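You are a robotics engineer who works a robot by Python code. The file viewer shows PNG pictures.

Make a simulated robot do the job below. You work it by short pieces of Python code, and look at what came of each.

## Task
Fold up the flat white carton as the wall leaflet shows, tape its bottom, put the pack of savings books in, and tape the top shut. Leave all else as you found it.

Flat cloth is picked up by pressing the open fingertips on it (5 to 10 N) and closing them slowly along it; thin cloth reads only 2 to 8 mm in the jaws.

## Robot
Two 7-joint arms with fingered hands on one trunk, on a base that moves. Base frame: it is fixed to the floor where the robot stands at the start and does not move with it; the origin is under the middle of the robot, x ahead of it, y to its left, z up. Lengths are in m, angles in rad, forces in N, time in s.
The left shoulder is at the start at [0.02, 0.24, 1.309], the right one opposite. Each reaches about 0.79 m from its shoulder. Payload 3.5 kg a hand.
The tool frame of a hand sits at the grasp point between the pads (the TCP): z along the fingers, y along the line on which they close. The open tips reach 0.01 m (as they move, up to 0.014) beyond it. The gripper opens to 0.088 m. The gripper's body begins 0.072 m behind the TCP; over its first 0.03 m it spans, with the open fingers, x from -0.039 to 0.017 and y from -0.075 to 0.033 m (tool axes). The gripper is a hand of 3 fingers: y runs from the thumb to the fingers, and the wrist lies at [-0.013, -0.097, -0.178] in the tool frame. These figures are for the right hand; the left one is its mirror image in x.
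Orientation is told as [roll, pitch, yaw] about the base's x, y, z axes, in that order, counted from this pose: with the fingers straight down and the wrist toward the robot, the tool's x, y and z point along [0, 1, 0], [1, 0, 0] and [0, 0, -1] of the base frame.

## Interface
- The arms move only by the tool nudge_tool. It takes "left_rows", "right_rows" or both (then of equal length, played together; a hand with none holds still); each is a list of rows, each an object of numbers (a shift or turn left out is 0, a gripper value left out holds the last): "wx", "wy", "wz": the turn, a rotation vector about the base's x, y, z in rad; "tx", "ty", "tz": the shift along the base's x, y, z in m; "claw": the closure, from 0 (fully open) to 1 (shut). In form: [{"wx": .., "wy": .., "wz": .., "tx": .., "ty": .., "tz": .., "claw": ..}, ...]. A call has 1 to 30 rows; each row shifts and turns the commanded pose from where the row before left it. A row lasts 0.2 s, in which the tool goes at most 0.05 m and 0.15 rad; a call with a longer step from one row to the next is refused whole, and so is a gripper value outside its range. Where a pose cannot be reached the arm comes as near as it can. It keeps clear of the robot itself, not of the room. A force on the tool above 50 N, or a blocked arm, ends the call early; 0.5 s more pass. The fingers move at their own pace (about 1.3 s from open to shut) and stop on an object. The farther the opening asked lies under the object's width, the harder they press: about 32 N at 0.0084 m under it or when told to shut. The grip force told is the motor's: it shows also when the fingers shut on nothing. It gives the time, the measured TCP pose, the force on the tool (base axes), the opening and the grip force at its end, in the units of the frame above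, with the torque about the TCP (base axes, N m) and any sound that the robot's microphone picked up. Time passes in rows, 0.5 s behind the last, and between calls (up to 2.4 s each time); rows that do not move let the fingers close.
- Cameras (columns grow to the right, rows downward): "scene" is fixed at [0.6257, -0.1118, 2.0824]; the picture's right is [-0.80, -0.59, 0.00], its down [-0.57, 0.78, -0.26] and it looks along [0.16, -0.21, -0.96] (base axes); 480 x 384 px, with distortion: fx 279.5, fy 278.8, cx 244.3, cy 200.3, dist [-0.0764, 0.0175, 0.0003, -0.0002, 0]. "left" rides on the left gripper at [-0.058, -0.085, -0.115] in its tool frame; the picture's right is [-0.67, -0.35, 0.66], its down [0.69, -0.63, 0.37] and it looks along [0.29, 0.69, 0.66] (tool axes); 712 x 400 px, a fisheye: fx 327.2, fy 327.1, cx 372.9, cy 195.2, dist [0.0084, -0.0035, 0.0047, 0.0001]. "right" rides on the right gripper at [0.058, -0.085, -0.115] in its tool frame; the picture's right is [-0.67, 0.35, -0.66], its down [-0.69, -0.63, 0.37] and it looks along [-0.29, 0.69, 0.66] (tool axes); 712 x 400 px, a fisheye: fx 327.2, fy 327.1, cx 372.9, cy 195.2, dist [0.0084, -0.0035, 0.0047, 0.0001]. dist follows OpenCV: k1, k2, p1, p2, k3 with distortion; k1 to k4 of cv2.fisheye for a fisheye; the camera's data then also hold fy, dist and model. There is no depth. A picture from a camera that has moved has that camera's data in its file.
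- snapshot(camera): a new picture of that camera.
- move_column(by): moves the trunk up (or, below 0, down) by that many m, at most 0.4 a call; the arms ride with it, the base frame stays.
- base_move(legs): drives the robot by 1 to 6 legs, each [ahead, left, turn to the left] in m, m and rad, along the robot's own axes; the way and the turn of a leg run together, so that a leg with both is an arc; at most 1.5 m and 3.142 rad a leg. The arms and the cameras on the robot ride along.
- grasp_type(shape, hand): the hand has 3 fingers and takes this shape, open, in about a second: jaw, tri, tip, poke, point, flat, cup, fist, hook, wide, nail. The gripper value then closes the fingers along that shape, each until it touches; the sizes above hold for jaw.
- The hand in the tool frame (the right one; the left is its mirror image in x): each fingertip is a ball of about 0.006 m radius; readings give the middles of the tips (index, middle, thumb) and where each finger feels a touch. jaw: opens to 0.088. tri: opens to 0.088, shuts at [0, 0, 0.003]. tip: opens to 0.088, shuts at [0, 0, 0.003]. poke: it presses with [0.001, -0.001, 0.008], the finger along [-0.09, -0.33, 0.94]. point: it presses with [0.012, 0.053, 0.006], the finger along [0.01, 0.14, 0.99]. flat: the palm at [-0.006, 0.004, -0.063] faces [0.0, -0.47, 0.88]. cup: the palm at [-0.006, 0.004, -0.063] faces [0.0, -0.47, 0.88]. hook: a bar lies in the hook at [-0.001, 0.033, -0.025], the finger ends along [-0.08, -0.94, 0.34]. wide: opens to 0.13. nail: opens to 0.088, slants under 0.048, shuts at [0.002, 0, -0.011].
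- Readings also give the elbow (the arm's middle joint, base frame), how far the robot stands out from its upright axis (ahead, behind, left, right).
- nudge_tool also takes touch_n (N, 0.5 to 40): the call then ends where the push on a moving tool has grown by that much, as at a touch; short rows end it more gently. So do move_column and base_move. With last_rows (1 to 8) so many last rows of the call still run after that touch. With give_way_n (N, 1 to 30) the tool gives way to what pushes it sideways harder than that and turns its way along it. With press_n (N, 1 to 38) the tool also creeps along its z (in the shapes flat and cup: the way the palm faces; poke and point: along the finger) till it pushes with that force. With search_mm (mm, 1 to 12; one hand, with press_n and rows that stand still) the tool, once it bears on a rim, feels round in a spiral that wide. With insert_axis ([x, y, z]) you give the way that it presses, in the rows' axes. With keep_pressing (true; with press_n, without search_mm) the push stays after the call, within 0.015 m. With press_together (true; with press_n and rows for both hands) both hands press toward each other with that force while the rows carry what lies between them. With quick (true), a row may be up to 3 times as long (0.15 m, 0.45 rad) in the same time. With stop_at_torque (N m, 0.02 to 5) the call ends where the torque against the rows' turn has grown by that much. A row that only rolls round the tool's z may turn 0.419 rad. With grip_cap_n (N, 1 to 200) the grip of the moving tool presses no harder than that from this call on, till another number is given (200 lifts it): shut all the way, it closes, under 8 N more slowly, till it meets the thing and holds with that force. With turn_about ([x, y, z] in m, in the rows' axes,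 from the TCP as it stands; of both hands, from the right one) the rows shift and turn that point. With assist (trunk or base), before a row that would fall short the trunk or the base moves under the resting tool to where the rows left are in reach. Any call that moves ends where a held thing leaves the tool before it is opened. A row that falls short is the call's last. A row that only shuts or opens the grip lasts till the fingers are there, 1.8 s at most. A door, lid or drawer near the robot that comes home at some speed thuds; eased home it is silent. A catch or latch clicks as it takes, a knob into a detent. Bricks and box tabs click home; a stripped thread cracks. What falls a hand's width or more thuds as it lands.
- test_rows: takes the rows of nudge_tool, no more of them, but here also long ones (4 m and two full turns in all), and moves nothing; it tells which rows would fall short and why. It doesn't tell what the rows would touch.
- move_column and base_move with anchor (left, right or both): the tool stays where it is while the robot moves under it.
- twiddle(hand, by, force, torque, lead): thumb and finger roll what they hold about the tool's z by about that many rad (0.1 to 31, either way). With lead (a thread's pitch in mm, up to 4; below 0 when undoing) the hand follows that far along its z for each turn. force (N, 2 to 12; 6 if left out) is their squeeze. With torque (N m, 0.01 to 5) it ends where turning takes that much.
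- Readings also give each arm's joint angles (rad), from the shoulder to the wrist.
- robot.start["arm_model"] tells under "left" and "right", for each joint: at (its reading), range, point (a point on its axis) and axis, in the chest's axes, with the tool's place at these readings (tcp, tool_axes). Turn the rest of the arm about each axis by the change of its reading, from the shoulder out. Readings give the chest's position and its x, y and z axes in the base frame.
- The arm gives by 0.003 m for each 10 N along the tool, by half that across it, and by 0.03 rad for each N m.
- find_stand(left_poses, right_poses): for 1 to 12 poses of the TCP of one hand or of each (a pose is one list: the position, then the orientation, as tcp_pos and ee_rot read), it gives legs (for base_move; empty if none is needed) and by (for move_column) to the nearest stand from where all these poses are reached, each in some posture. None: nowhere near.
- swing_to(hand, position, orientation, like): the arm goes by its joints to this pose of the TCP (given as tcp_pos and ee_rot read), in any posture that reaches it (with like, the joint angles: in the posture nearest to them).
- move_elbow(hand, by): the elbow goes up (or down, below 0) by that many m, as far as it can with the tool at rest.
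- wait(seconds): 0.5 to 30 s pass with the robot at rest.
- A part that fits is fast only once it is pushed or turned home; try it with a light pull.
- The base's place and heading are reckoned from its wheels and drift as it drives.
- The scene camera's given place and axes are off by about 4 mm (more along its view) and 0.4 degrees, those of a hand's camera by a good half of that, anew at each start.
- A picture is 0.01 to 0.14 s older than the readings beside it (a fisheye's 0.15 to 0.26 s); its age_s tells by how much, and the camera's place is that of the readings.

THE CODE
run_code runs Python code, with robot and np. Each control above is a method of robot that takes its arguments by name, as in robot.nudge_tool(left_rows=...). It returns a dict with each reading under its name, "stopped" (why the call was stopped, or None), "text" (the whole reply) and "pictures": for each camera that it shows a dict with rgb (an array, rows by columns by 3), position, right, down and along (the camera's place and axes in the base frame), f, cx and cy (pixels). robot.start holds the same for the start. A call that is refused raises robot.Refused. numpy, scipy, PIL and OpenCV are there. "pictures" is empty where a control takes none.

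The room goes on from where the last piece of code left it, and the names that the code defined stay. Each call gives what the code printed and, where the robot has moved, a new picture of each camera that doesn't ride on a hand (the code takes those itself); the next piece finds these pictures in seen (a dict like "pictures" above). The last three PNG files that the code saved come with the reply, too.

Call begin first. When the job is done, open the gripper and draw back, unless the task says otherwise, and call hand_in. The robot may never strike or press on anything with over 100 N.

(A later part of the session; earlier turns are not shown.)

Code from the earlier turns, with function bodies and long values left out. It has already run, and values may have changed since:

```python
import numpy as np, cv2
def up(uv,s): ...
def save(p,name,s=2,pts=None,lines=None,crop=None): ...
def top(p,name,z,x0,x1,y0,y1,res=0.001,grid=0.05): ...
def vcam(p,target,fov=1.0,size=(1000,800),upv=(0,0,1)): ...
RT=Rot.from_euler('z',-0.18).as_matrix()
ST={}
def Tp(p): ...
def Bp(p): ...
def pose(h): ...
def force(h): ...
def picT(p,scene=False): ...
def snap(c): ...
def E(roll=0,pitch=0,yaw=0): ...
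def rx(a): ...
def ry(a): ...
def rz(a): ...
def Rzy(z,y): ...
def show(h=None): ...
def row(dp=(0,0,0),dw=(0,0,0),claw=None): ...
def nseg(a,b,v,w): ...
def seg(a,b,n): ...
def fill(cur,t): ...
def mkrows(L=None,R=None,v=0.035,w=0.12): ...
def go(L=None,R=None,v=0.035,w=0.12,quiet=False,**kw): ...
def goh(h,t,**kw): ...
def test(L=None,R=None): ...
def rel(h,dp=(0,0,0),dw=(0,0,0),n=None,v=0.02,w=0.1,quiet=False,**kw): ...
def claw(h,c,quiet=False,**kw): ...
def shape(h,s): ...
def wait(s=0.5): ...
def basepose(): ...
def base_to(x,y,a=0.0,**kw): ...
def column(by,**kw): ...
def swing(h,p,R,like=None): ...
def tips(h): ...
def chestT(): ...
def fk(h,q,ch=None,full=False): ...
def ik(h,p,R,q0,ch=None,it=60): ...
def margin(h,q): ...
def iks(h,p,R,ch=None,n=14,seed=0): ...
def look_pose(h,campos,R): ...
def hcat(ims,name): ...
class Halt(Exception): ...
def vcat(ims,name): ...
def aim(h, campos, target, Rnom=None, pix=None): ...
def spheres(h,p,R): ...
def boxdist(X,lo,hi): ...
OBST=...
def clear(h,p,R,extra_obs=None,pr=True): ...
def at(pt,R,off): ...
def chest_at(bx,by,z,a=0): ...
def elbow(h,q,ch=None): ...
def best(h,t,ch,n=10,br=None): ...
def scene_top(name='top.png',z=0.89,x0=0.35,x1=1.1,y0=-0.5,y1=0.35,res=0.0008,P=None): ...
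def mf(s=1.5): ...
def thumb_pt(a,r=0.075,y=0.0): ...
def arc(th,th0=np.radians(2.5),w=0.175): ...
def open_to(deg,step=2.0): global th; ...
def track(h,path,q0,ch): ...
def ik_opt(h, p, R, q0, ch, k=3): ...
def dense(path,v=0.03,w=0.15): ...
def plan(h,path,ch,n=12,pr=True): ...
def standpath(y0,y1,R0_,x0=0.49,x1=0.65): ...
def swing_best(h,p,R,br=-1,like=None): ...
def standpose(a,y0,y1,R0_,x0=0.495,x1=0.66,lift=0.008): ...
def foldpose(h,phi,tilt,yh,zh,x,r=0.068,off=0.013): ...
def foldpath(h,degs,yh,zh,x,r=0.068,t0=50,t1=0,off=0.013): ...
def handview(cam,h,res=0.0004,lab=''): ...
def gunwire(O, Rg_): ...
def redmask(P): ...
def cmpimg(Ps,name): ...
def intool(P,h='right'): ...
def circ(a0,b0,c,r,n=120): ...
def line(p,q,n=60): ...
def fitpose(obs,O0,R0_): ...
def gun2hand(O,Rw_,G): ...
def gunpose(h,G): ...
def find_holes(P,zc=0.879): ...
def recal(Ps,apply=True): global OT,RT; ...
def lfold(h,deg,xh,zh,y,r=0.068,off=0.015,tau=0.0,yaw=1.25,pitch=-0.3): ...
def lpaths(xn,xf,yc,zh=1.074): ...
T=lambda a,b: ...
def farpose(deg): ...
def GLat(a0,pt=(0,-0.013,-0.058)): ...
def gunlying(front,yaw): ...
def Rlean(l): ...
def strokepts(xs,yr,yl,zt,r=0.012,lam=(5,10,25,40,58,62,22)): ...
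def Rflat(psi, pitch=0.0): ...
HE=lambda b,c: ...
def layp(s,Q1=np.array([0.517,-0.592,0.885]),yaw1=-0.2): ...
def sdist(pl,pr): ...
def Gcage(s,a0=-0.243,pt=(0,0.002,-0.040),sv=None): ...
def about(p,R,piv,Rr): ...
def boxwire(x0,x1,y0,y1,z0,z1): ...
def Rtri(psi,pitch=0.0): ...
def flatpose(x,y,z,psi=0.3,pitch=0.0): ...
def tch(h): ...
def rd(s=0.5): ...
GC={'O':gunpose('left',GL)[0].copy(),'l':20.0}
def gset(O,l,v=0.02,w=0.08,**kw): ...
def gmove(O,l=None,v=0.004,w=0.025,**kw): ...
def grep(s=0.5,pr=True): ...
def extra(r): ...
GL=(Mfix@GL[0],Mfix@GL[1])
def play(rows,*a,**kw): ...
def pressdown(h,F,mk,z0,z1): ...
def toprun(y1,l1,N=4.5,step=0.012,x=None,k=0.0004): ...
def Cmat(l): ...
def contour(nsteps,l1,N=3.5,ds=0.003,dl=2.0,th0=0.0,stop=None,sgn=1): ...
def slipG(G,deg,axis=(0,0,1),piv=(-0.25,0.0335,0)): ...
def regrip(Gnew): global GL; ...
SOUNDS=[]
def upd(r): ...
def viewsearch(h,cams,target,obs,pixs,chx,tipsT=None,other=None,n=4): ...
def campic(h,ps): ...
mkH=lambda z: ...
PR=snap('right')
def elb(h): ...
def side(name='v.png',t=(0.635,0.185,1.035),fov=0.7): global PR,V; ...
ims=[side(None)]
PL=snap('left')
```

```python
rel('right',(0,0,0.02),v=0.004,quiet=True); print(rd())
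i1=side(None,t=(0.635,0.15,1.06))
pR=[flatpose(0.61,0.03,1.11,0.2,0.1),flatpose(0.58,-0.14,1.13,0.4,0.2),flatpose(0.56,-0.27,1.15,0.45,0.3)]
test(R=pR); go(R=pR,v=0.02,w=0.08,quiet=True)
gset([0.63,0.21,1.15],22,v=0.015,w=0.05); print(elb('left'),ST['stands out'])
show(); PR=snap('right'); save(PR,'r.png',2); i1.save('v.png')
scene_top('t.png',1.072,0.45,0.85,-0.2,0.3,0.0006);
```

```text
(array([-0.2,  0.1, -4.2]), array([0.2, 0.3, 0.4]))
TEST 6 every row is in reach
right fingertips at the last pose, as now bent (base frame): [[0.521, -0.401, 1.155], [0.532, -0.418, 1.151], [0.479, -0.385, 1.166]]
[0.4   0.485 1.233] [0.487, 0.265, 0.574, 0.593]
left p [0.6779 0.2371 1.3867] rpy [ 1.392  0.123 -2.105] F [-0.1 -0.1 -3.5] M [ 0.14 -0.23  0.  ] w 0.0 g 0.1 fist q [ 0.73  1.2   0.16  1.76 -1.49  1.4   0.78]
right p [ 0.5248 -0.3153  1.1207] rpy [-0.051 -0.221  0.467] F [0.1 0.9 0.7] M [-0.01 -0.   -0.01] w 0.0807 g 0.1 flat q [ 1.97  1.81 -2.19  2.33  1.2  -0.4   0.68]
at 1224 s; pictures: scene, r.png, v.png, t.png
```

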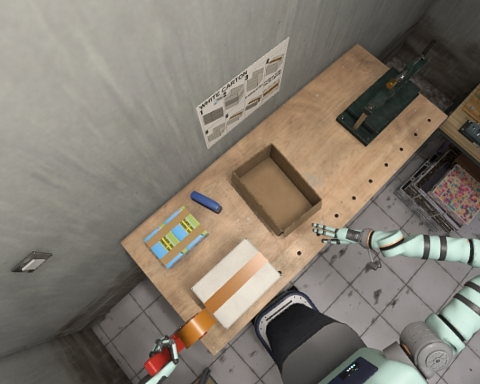

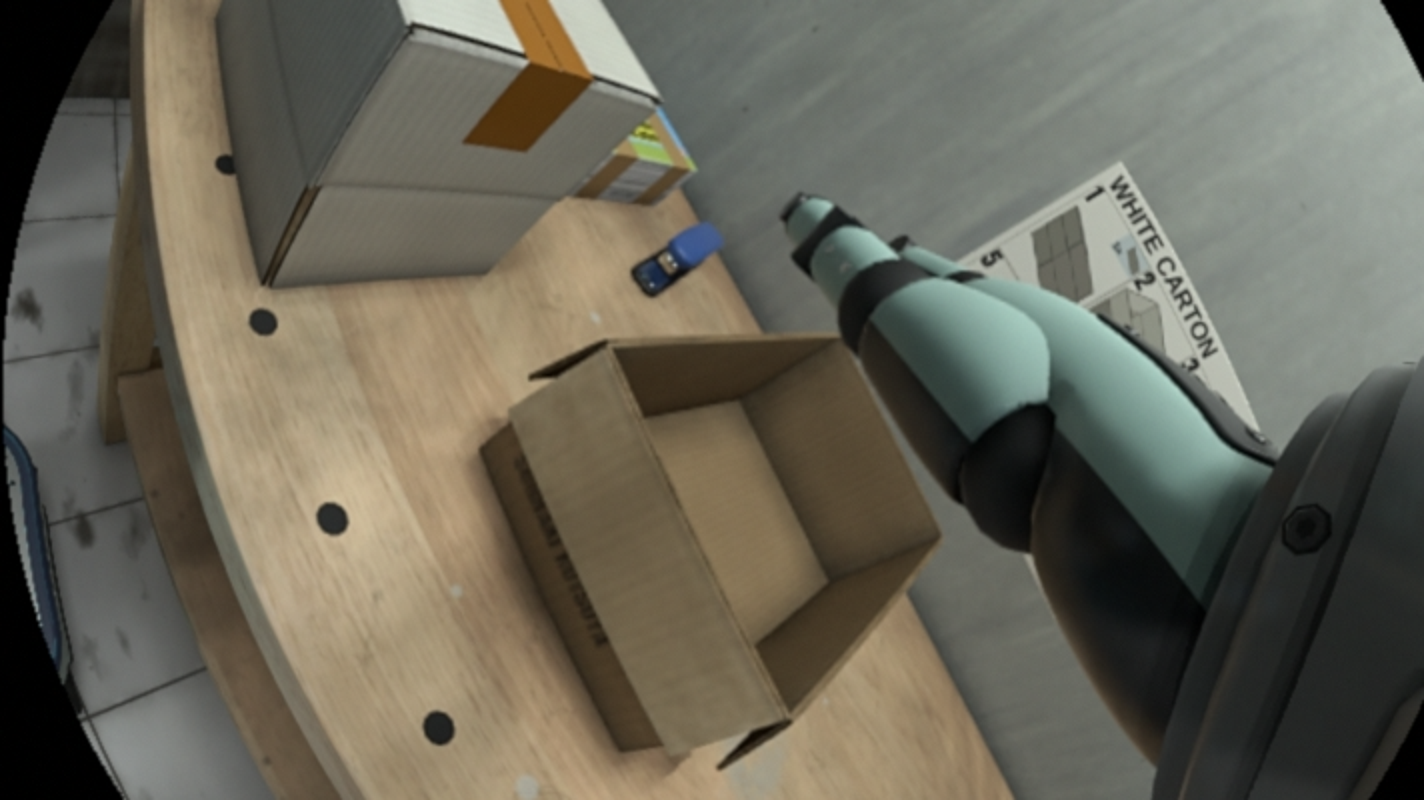

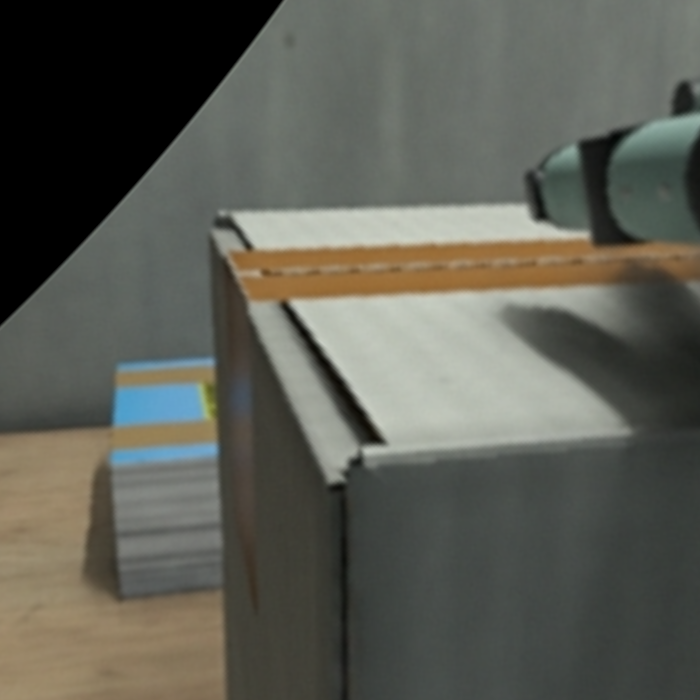

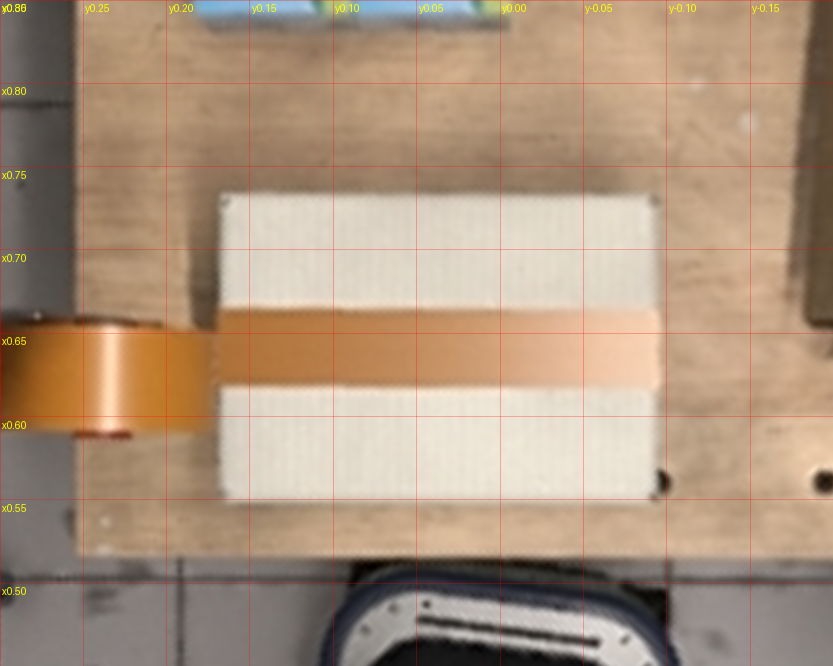

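```python
go(R=(np.array([0.50,-0.42,1.12]),E(0,-0.6,0.6)),v=0.025,quiet=True)
r=upd(robot.move_elbow(hand='right',by=-0.3)); extra(r); print(elb('right'))
pth=[gun2hand([0.62,0.0,1.14],Rlean(22),GL),gun2hand([0.60,-0.14,1.12],Rlean(22),GL)]
test(L=pth); go(L=pth,v=0.025,quiet=True)
PR=snap('right'); save(PR,'r.png',2,lines=gunwire(*gunpose('left',GL)))
column(0.06,anchor='left'); show(); print(elb('left'),elb('right'),ST['stands out'])
```

```text
>> right hand out of reach, approached as far as the arm can: row 1
[ 0.194 -0.383  1.026]
TEST 4 every row is in reach
left fingertips at the last pose, as now bent (base frame): [[0.597, -0.227, 1.36], [0.593, -0.235, 1.369], [0.6, -0.253, 1.334]]
chest [0.1337 0.0146 1.3417] [-0.416, 0.039]
left p [ 0.6498 -0.1152  1.3543] rpy [ 1.389  0.125 -2.104] F [-0.7 -0.8 -4.4] M [ 0.13 -0.19 -0.01] w 0.0 g 0.0 fist q [ 1.12  0.56 -0.66  1.93 -2.49  0.98  1.72]
right p [ 0.5015 -0.422   1.1774] rpy [-0.002 -0.601  0.604] F [-0.1  1.2 -0.4] M [ 0.   -0.01  0.02] w 0.0807 g 0.1 flat q [-0.13  0.89  0.46  1.92  2.18 -1.26 -0.45]
[0.505 0.298 1.267] [ 0.097 -0.464  1.162] [0.5, 0.265, 0.395, 0.574]
at 1235 s; pictures: scene, r.png
```

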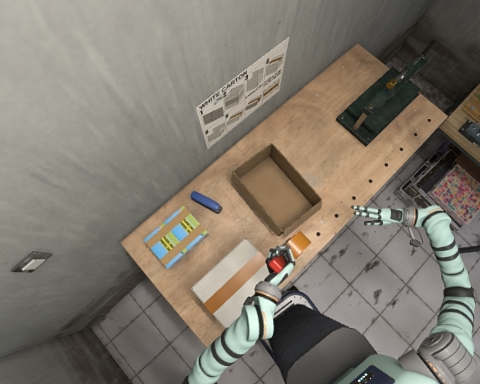

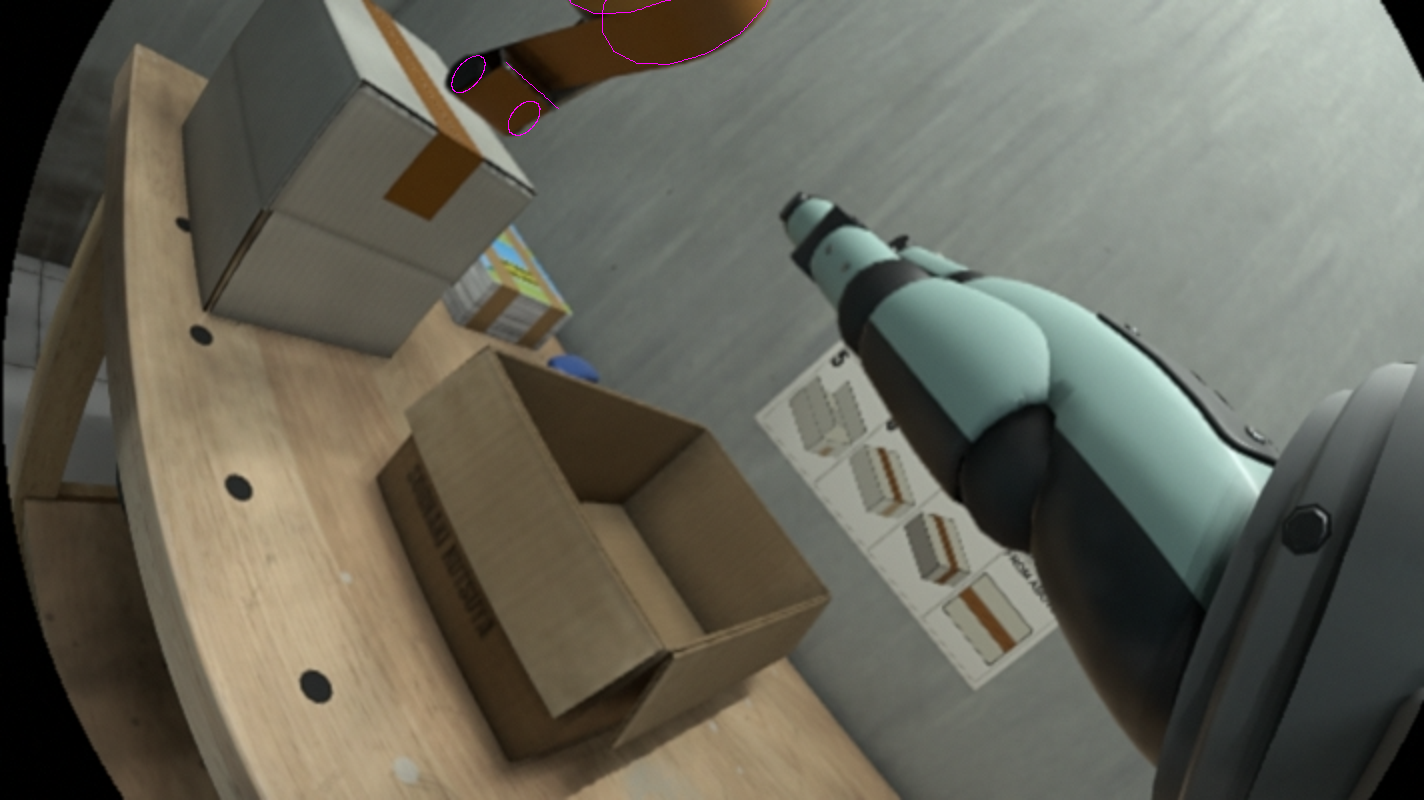

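```python
base_to(0.04,-0.33,0,anchor='left')
shape('right','jaw'); claw('right',1.0,quiet=True,grip_cap_n=10)
bp=basepose()[0]
go(R=(np.array([bp[0]+0.42,bp[1]-0.36,1.17]),E(0,-0.6,0.8)),v=0.025,quiet=True)
pth=[gun2hand([0.56,-0.47,1.11],Rlean(28),GL)]; test(L=pth); go(L=pth,v=0.03,quiet=True)
base_to(0.0,-0.68,0,anchor='left'); show(); print(elb('left'),elb('right'))
go(R=(np.array([0.46,-0.88,1.12]),E(0,-0.65,1.1)),v=0.025,quiet=True)
PR=snap('right'); recal([PR]); PR=snap('right'); save(PR,'r.png',2,lines=gunwire(*gunpose('left',GL)))
```

```text
base (array([ 0.0386, -0.339 ]), np.float64(-0.007672113570860284)) [0.61, 0.261, 0.509, 0.573]
TEST 3 every row is in reach
left fingertips at the last pose, as now bent (base frame): [[0.486, -0.514, 1.344], [0.481, -0.521, 1.354], [0.487, -0.543, 1.321]]
base (array([ 0.0014, -0.6797]), np.float64(-0.011672113570860287)) [0.603, 0.263, 0.523, 0.563]
left p [ 0.6087 -0.422   1.3412] rpy [ 1.451  0.035 -2.104] F [ 0.  -0.6 -4.4] M [ 0.18 -0.18 -0.02] w 0.0 g 0.0 fist q [ 0.88  0.96 -0.28  1.25 -1.27  1.34  0.22]
right p [ 0.4205 -1.0425  1.1703] rpy [ 0.002 -0.598  0.788] F [ 0.9 -1.2 -0.1] M [-0.01 -0.    0.03] w 0.0003 g 9.9 jaw q [-0.01  0.89  0.34  1.87  2.15 -1.26 -0.46]
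[ 0.241 -0.233  1.272] [ 0.033 -1.158  1.159]
holes [[0.55, -0.601], [0.548, -0.723]] rot 0 shift at holes [-0.0036  0.007 ] resid 0.0009
at 1263 s; pictures: scene, r.png
```

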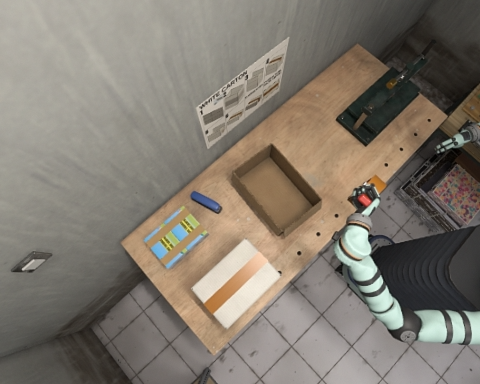

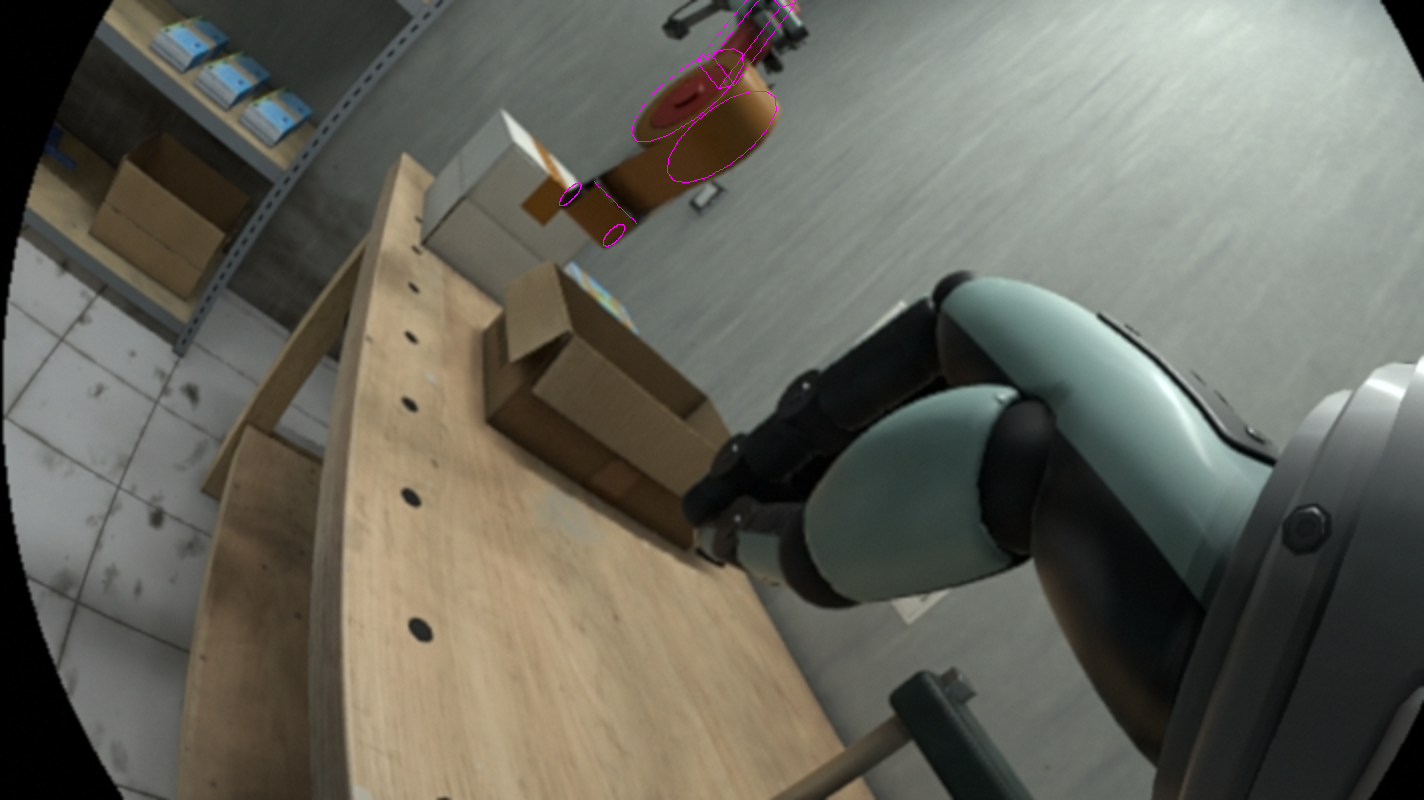

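```python
Opk,Rpk=gunlying([0.505,-0.578,0.909],-0.25)
lay=[gun2hand([0.58,-0.66,1.03],Rlean(70),GL),gun2hand([0.60,-0.72,0.975],rz(-1.15),GL),gun2hand(Opk+[0,0,0.035],Rpk@ry(-0.04),GL),gun2hand(Opk,Rpk,GL)]
for P_ in lay: print(np.round(P_[0],3),'wrist',np.round(P_[0]+P_[1]@[0.013,-0.097,-0.178],3),'thumb',np.round(P_[0]+P_[1]@[-0.0226,0.0078,-0.0145],3)); clear('left',*P_)
print('thumb open',np.round(lay[-1][0]+lay[-1][1]@[0,-0.05,0.001],3),'index open',np.round(lay[-1][0]+lay[-1][1]@[-0.005,0.05,0.002],3))
ch=chest_at(0,-0.675,1.34); plan('left',[pose('left')]+lay,ch,n=3); test(L=lay)
```

```text
[ 0.628 -0.468  1.167] wrist [ 0.526 -0.315  1.081] thumb [ 0.61 -0.48  1.15]
clear left [(0.041, 'brown', 'cambody'), (0.123, 'table', 'cambody'), (0.36, 'green', 'knuckle')]
[ 0.565 -0.486  0.927] wrist [ 0.397 -0.436  1.029] thumb [ 0.561 -0.507  0.945]
clear left [(0.054, 'brown', 'knuckle'), (0.074, 'table', 'thumbbase'), (0.334, 'green', 'knuckle')]
[ 0.454 -0.534  0.886] wrist [ 0.307 -0.634  0.984] thumb [ 0.467 -0.55   0.906]
clear left [(0.08, 'table', 'knuckle'), (0.175, 'brown', 'knuckle'), (0.286, 'green', 'cambody')]
[ 0.452 -0.534  0.861] wrist [ 0.308 -0.634  0.963] thumb [ 0.466 -0.55   0.879]
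clear left [(0.061, 'table', 'knuckle'), (0.174, 'brown', 'knuckle'), (0.286, 'green', 'cambody')]
thumb open [ 0.422 -0.564  0.834] index open [ 0.486 -0.506  0.884]
left 0.47 [ 0.98  1.12 -0.6   1.24 -0.89  1.19  0.1 ] -> [ 0.47  0.2  -1.13  1.21  1.88  1.97 -1.75] elb [ 0.22 -0.21  1.31] [ 0.17 -0.41  1.08]
TEST 12 every row is in reach
left fingertips at the last pose, as now bent (base frame): [[0.305, -0.647, 0.887], [0.306, -0.633, 0.89], [0.341, -0.649, 0.879]]
at 1263 s; pictures: scene
```

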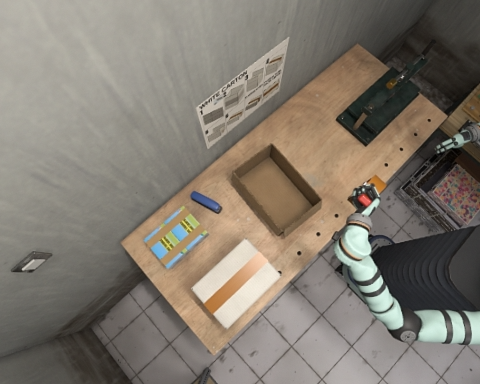

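```python
lay[0]=gun2hand([0.555,-0.68,1.045],Rlean(70),GL); lay[1]=gun2hand([0.585,-0.74,0.99],rz(-1.1),GL)
D_=dense([pose('left')]+lay[:3]); print(min(clear('left',*P_,pr=False) for P_ in D_))
gp=[P_[0]+P_[1]@(GL[0]+GL[1]@np.array(q)) for P_ in D_ for q in([0,0,-0.03],[0,0,0.03],[-0.1,0.115,-0.03],[-0.1,0.115,0.03],[-0.05,0.06,-0.03])]; gp=np.array(gp); print(gp.min(0),gp.max(0),min(boxdist(gp,*OBST[k]).min() for k in('brown','green')))
Pa=snap('left')
go(L=lay[:3],v=0.03,w=0.11,quiet=True); print(rd(),ST['left_moment'],ST['left_fingertips'])
PL=snap('left'); PR=snap('right'); cmpimg([Pa,PL],'c.png'); save(PR,'r.png',2,lines=gunwire(*gunpose('left',GL)))
```

```text
(0.069, 'brown', 'cambody')
[ 0.5021 -0.7475  0.91  ] [ 0.658  -0.4667  1.2526] 0.03962638733332959
(array([-0.1,  0.3, -4.1]), array([ 0.1, -0.2,  0. ])) [0.17, 0.4, 0.0] [[-0.0028, -0.0121, -0.0378], [0.0091, -0.0039, -0.0378], [-0.0216, 0.0096, -0.0142]]
at 1271 s; pictures: scene, c.png, r.png
```

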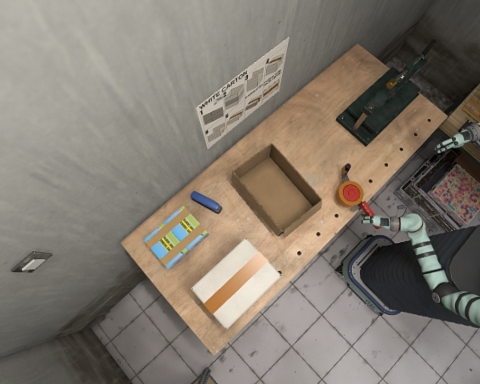

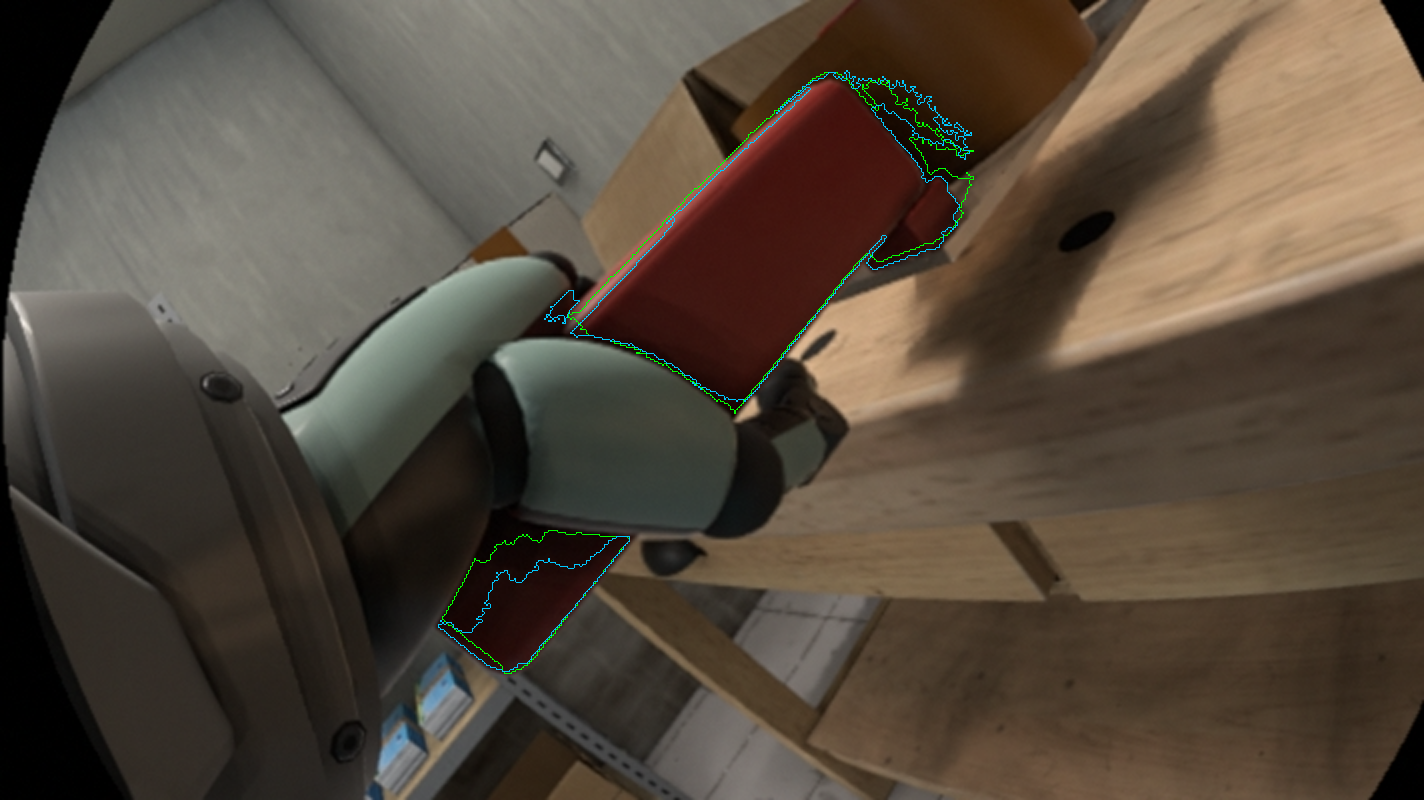

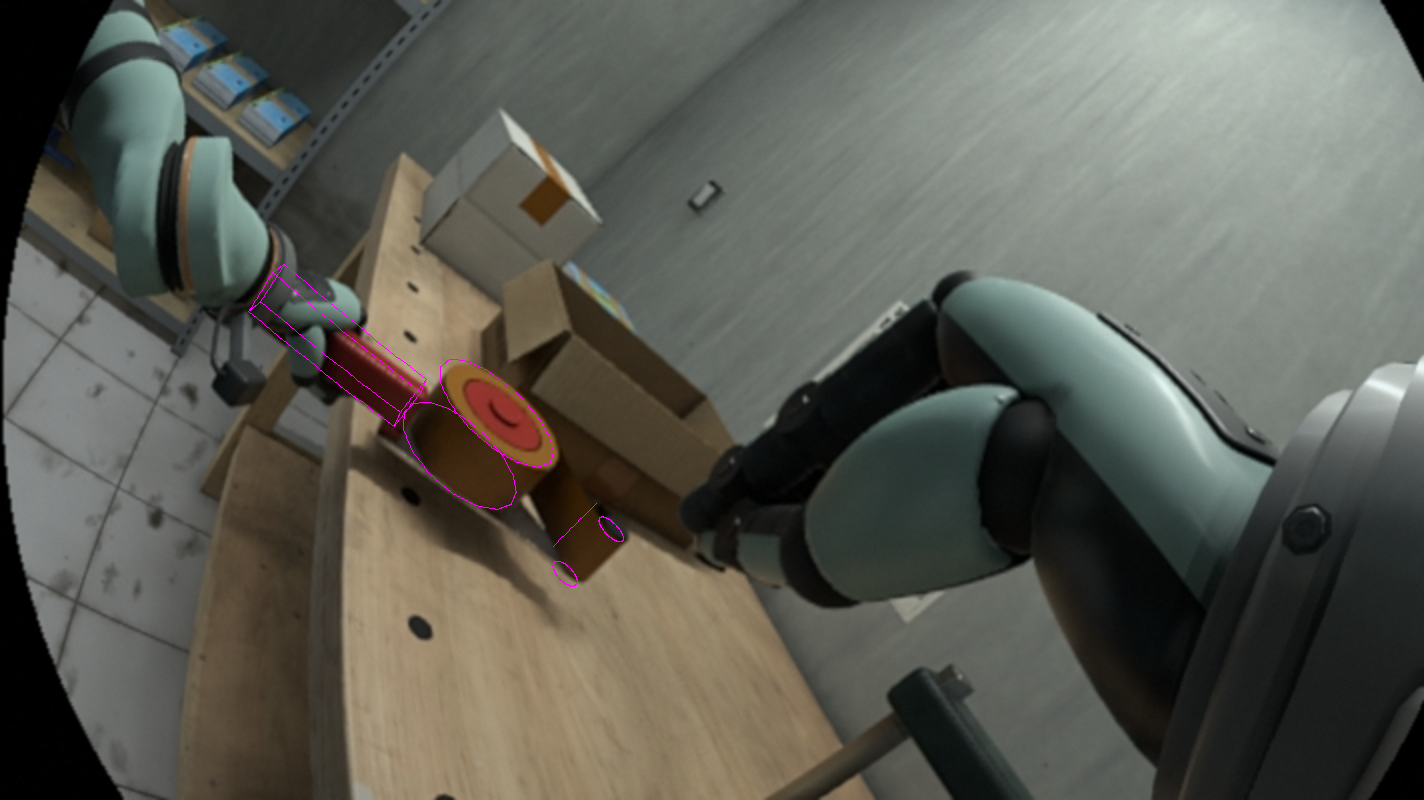

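```python
go(L=(lay[3][0]+[0,0,0.012],lay[3][1]),v=0.005,quiet=True); f=rd(); print(f[0],np.round(RT.T@ST['left_moment'],2))
for k in range(9):
    if f[0][2]>-0.6: break
    rel('left',(0,0,-0.002),quiet=True); f=rd(); print(f[0],np.round(RT.T@ST['left_moment'],2),np.round(gunpose('left',GL)[0],4))
PL=snap('left'); PR=snap('right'); save(PL,'l.png',2); save(PR,'r.png',2,lines=gunwire(*gunpose('left',GL)))
```

```text
[-0.1 -0.3 -4. ] [ 0.1   0.48 -0.01]
[-0.2  0.3 -4. ] [0.12 0.45 0.  ] [ 0.659  -0.6518  0.9192]
[-0.1  0.2 -4.3] [0.12 0.47 0.  ] [ 0.6585 -0.6519  0.9179]
[ 0.  -0.2 -4. ] [0.11 0.47 0.01] [ 0.6584 -0.6531  0.9149]
[ 0.3 -0.3 -4.4] [0.13 0.45 0.  ] [ 0.6594 -0.6521  0.9134]
[ 0.  -0.1 -2.6] [ 0.06  0.39 -0.02] [ 0.6581 -0.6526  0.9137]
[-0.3 -0.  -0.5] [0.1  0.27 0.02] [ 0.6583 -0.6532  0.9131]
at 1282 s; pictures: scene, l.png, r.png
```

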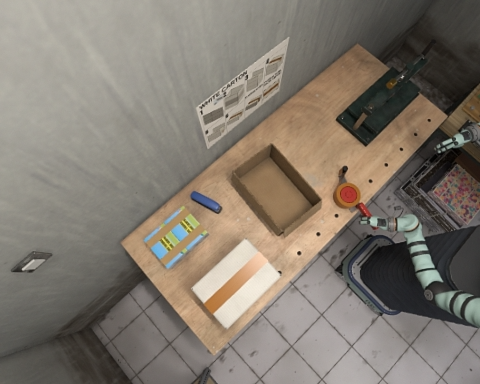

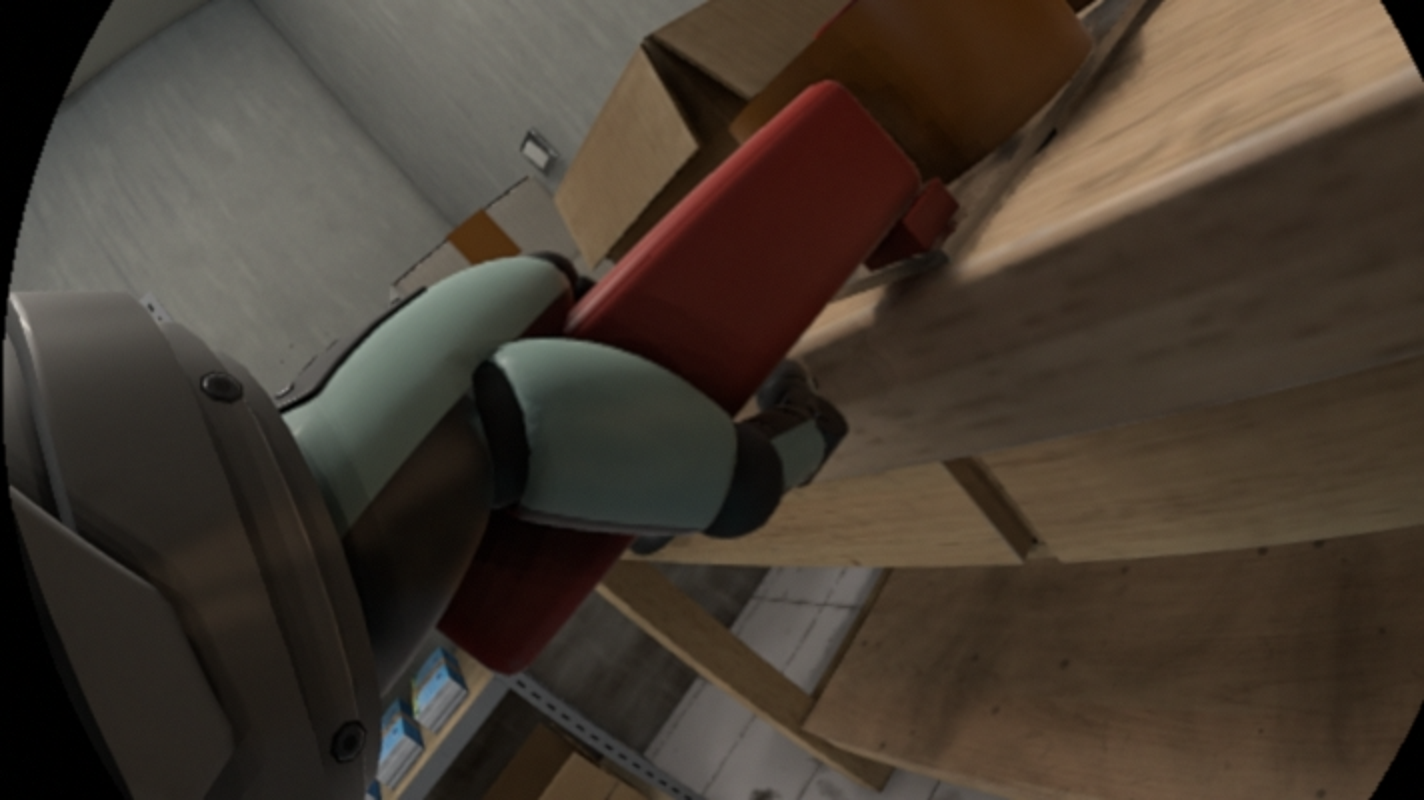

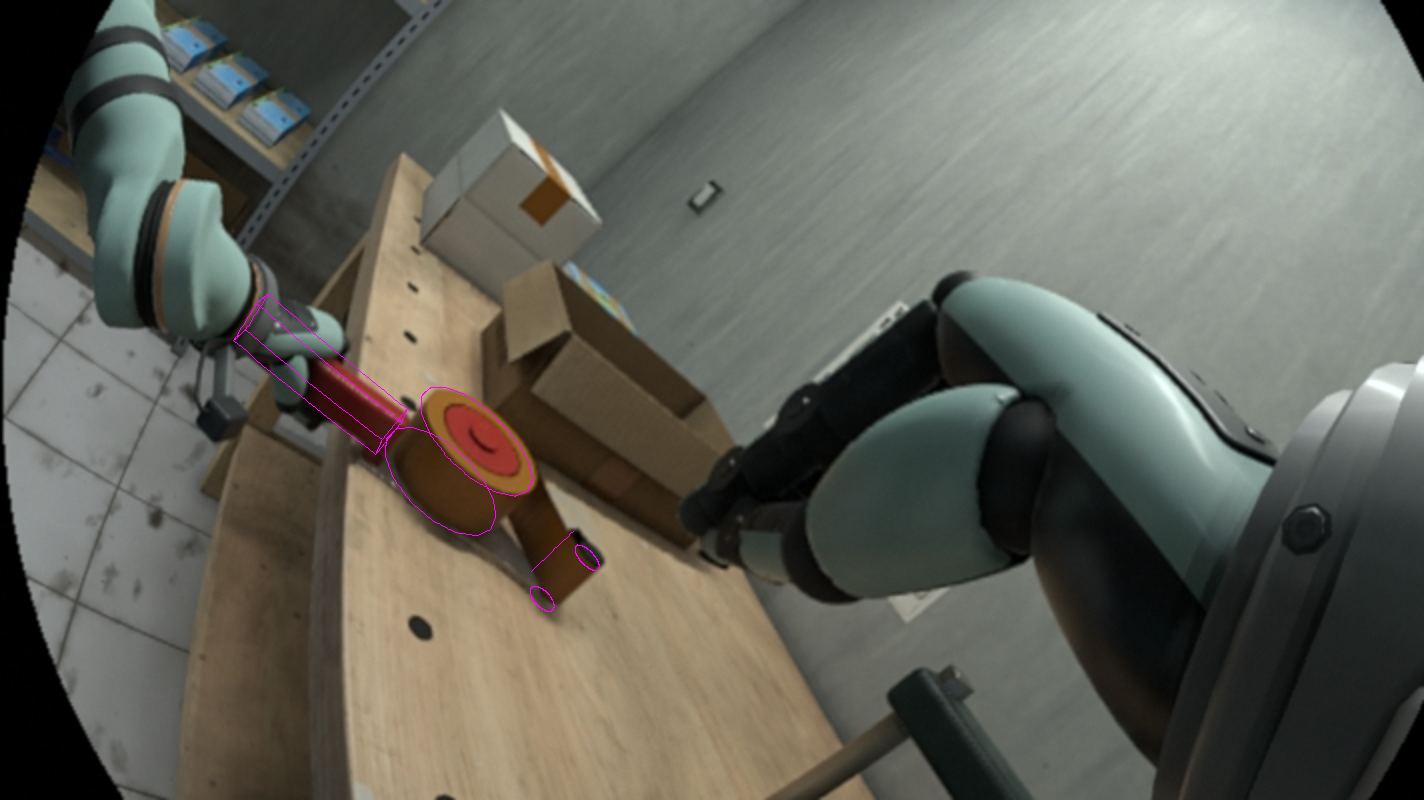

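```python
Og,Rgn=gunpose('left',GL); rc=Og+Rgn@[-0.1057,0.0605,0.024]; print(np.round(rc,3))
Rr=E(0,-0.55,0.93); pt=np.array([rc[0]+0.014,rc[1]-0.034,0.946])
print(sdist(pose('left'),(pt,Rr))); test(R=[(pt+[-0.01,-0.07,0.06],Rr),(pt,Rr)])
go(R=[(pt+[-0.01,-0.07,0.06],Rr),(pt+[0,0,0.014],Rr)],v=0.025,quiet=True)
for k in range(10):
    rel('right',(0,0,-0.002),quiet=True); f=rd(); 
    if f[1][2]>3: break
print(k,f,np.round(pose('right')[0],4))
shape('left','jaw'); f=rd(1.0); print(f,ST['left_fingertips'],tch('left'))
PL=snap('left'); PR=snap('right'); save(PL,'l.png',2); save(PR,'r.png',2)
```

```text
[ 0.571 -0.568  0.936]
(np.float64(0.048), 'cambody', 'cambody')
TEST 4 every row is in reach
right fingertips at the last pose, as now bent (base frame): [[0.439, -0.724, 0.946], [0.452, -0.732, 0.947], [0.444, -0.73, 0.947]]
9 (array([1., 0., 3.]), array([0.1, 0.6, 5. ])) [ 0.5848 -0.6019  0.9431]
(array([-0. ,  0.4,  9.8]), array([0.7, 0.3, 5.2])) [[-0.0049, 0.0463, 0.0024], [0.0091, 0.0499, 0.0047], [-0.0011, -0.0498, 0.0021]] [None, None, [0.0001, -0.0266, -0.0458]]
at 1304 s; pictures: scene, l.png, r.png
```

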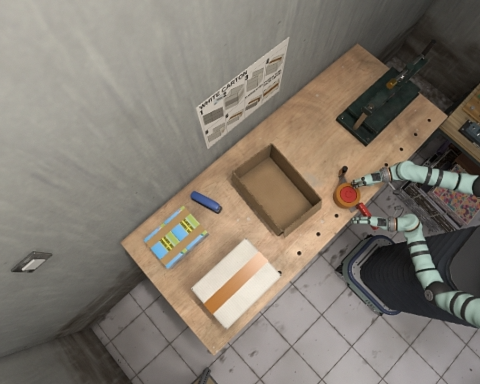

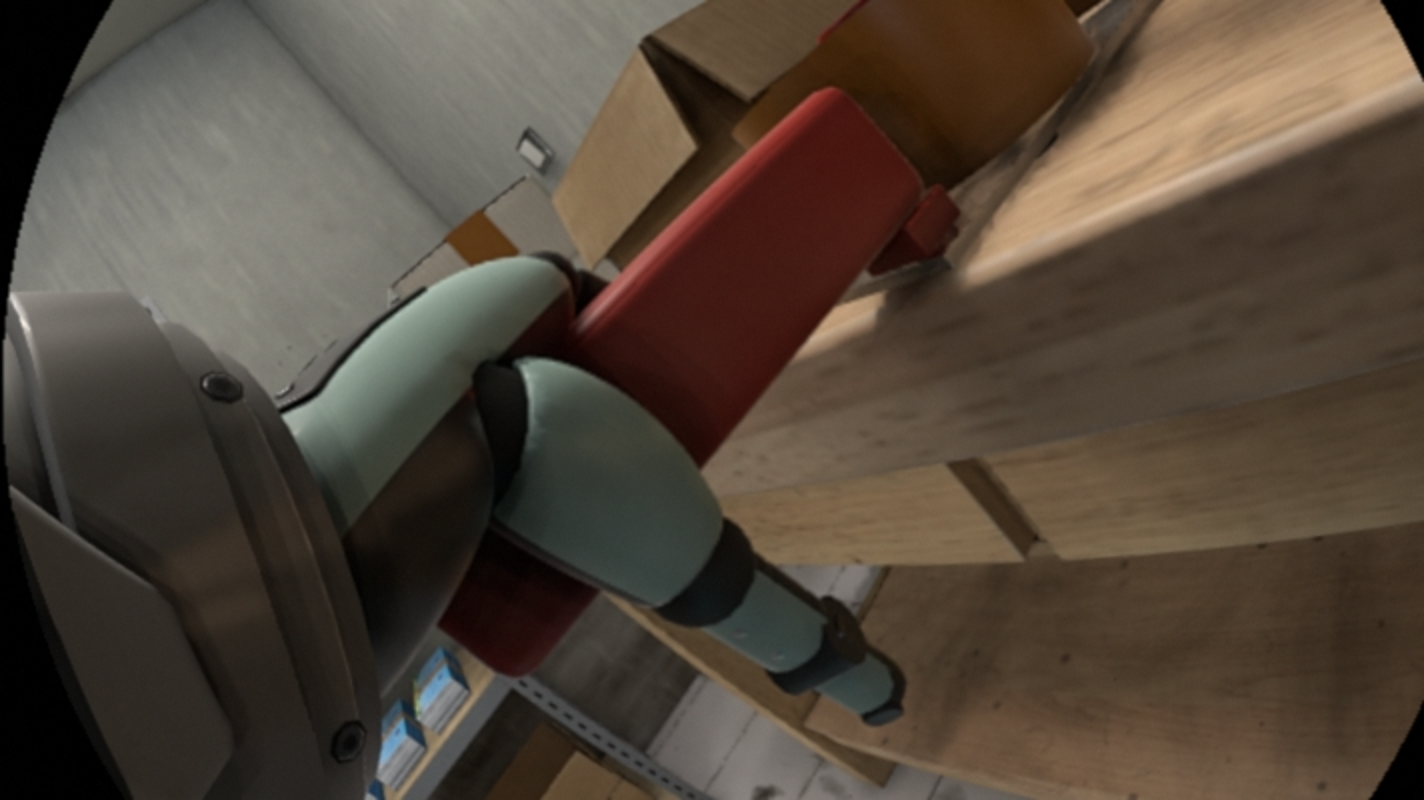

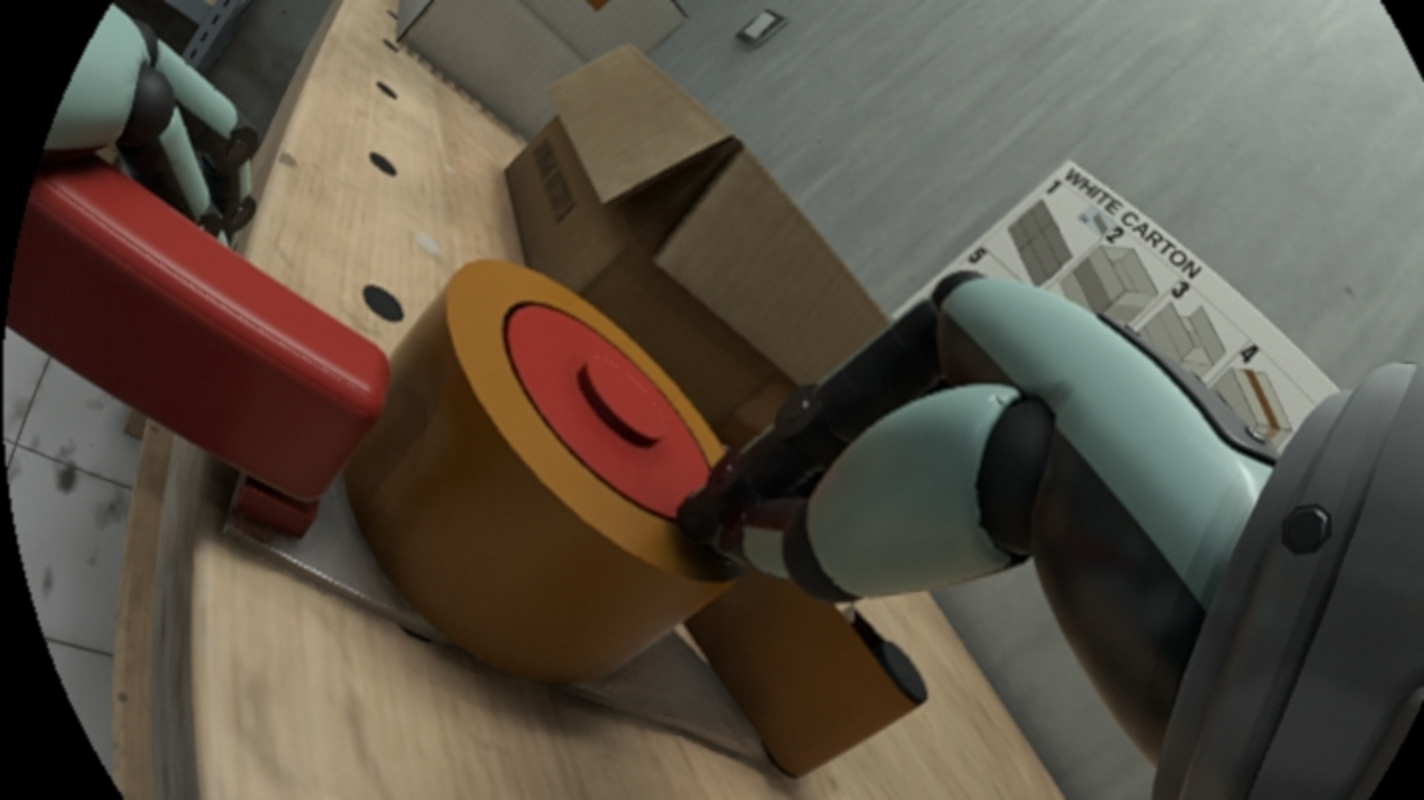

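```python
zt_=pose('left')[1][:,2]; print(np.round(zt_,2))
for d in(0.006,0.012,0.02,0.025,0.03):
    rel('left',-zt_*d+np.array([0,-0.15*d,0]),v=0.005,quiet=True); f=rd(); print(f,tch('left'))
    if np.linalg.norm(f[0])>10: break
else:
    go(L=(pose('left')[0]+[0,0.0,0.08],pose('left')[1]),R=(pose('right')[0]+[0,-0.01,0.05],pose('right')[1]),v=0.02,quiet=True)
PL=snap('left'); top(PL,'t.png',0.925,0.33,0.73,-0.75,-0.42,0.0005,0.02)
```

```text
[ 0.43  0.28 -0.86]
(array([0.6, 0.1, 2.7]), array([-0.2,  0.2,  2.2])) [None, None, [0.0011, -0.0254, -0.0452]]
(array([ 0.1, -0.1, -0.1]), array([ 0.3, -0.4,  2.1])) None
(array([0.2, 0. , 0.2]), array([0. , 0.5, 1.6])) None
(array([-0.4, -0.1, -0.1]), array([ 0. , -0.2,  2. ])) None
(array([-0.3, -0.1, -0.1]), array([ 0. , -0.2,  0.9])) None
at 1316 s; pictures: scene, t.png
```

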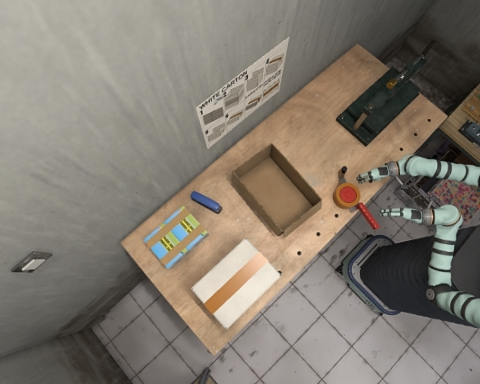

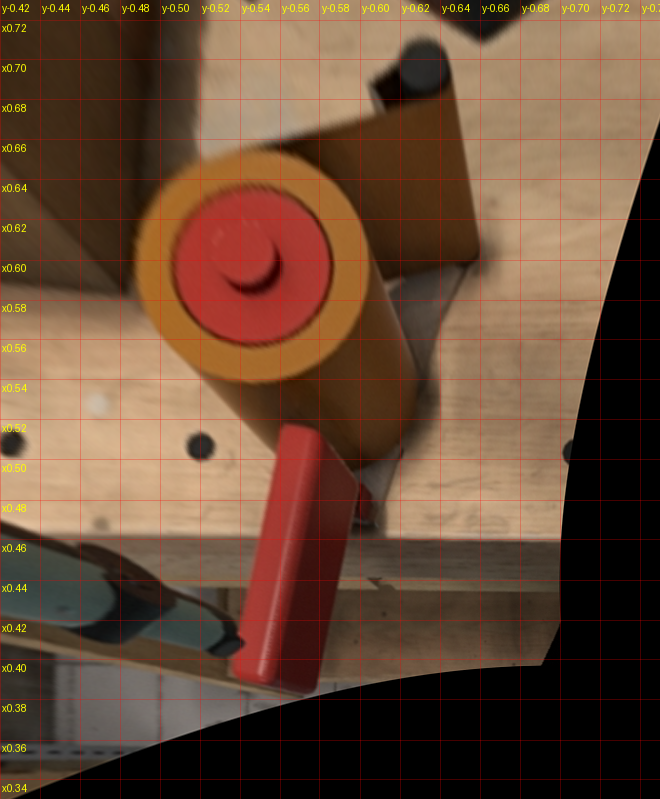

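```python
GUNPARK2=gunlying([0.512,-0.574,0.909],-0.22)
go(L=[(np.array([0.43,-0.55,1.12]),E(0,-0.4,0.2)),(np.array([0.45,-0.47,1.2]),E(0,-0.3,-0.7))],R=[(np.array([0.50,-0.78,1.10]),E(0,-0.5,0.9)),(np.array([0.45,-0.87,1.2]),E(0,-0.3,0.9))],v=0.03)
def Rside(h,phi):
    phi=np.radians(phi); return Rzy([0,1 if h=='right' else -1,0],[np.sin(phi),0,-np.cos(phi)])
def sidepose(h,c,half,phi):
    s=-1 if h=='right' else 1; return (np.array(c,float)+[0,s*(half+0.009),0],Rside(h,phi))
HL=0.1345
K1=[([0.641,0.0375,1.013],0),([0.62,0.08,1.07],20),([0.60,0.125,1.06],70),([0.59,0.125,0.973],90)]
K2=[([0.60,0.125,0.973],-10),([0.60,0.125,1.05],10),([0.62,0.10,1.04],60),([0.63,0.075,0.95],80)]
for bx,by,z in((0.10,0.03,1.30),(0.12,0.03,1.33)):
  c_=chest_at(bx,by,z)
  for K in(K1,K2):
    for h in('left','right'):
        pth=[sidepose(h,c,HL,ph) for c,ph in K]; r_=plan(h,pth,c_,n=5,pr=False)
        print(bx,z,h,[(round(m,2),np.round(Q_[0],1).tolist(),round(max(elbow(h,q,c_)[1] for q in Q_),2)) for m,Q_ in r_[:2]],min(clear(h,*P_,pr=False) for P_ in dense(pth)))
```

```text
>> left joints allow a turn about the tool's z of: [4.538, -1.222] | right joints allow a turn about the tool's z of: [1.745, -1.745]
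left p [ 0.452 -0.469  1.2  ] rpy [-0.002 -0.302 -0.703] F [-1.5 -0.1  0.9] M [-0.    0.02  0.01] w 0.0849 g 0.1 jaw q [ 0.44  0.77 -0.04  2.14  1.57 -1.61  0.5 ]
right p [ 0.4495 -0.87    1.1984] rpy [ 0.002 -0.304  0.894] F [-0.3  0.2 -0.1] M [-0.02  0.04  0.02] w 0.0003 g 10.2 jaw q [ 0.6   1.17 -0.42  2.05  1.77 -1.07  0.18]
0.1 1.3 left [(np.float64(0.63), [0.7, 0.5, -0.4, 1.0, 2.2, -1.7, 2.2], np.float64(0.44)), (np.float64(0.55), [0.8, 0.6, -0.6, 1.0, 2.3, -1.6, 2.1], np.float64(0.44))] (0.081, 'table', 'palm2')
0.1 1.3 right [(np.float64(0.6), [0.7, 0.5, -0.4, 1.0, 2.1, -1.7, 2.2], np.float64(-0.26)), (np.float64(0.56), [0.8, 0.6, -0.6, 1.0, 2.3, -1.5, 2.1], np.float64(-0.26))] (0.001, 'brown', 'palm2')
0.1 1.3 left [(np.float64(0.59), [0.7, 0.6, -0.2, 0.8, 2.3, -2.1, 2.3], np.float64(0.45))] (0.04, 'table', 'flange')
0.1 1.3 right [(np.float64(0.61), [0.7, 0.5, -0.6, 1.1, 2.2, -1.5, 2.4], np.float64(-0.26))] (0.005, 'brown', 'wrist')
0.12 1.33 left [(np.float64(0.61), [0.6, 0.5, -0.3, 1.0, 2.1, -1.7, 2.2], np.float64(0.44)), (np.float64(0.56), [0.7, 0.7, -0.6, 1.0, 2.3, -1.5, 2.1], np.float64(0.44))] (0.081, 'table', 'palm2')
0.12 1.33 right [(np.float64(0.54), [0.7, 0.6, -0.7, 1.0, 2.3, -1.5, 2.1], np.float64(-0.24)), (np.float64(0.54), [0.7, 0.5, -0.4, 1.0, 2.1, -1.7, 2.2], np.float64(-0.24))] (0.001, 'brown', 'palm2')
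0.12 1.33 left [(np.float64(0.6), [0.6, 0.6, -0.2, 0.8, 2.2, -2.0, 2.2], np.float64(0.45))] (0.04, 'table', 'flange')
0.12 1.33 right [(np.float64(0.59), [0.7, 0.5, -0.7, 1.1, 2.1, -1.4, 2.3], np.float64(-0.25))] (0.005, 'brown', 'wrist')
at 1322 s; pictures: scene
```

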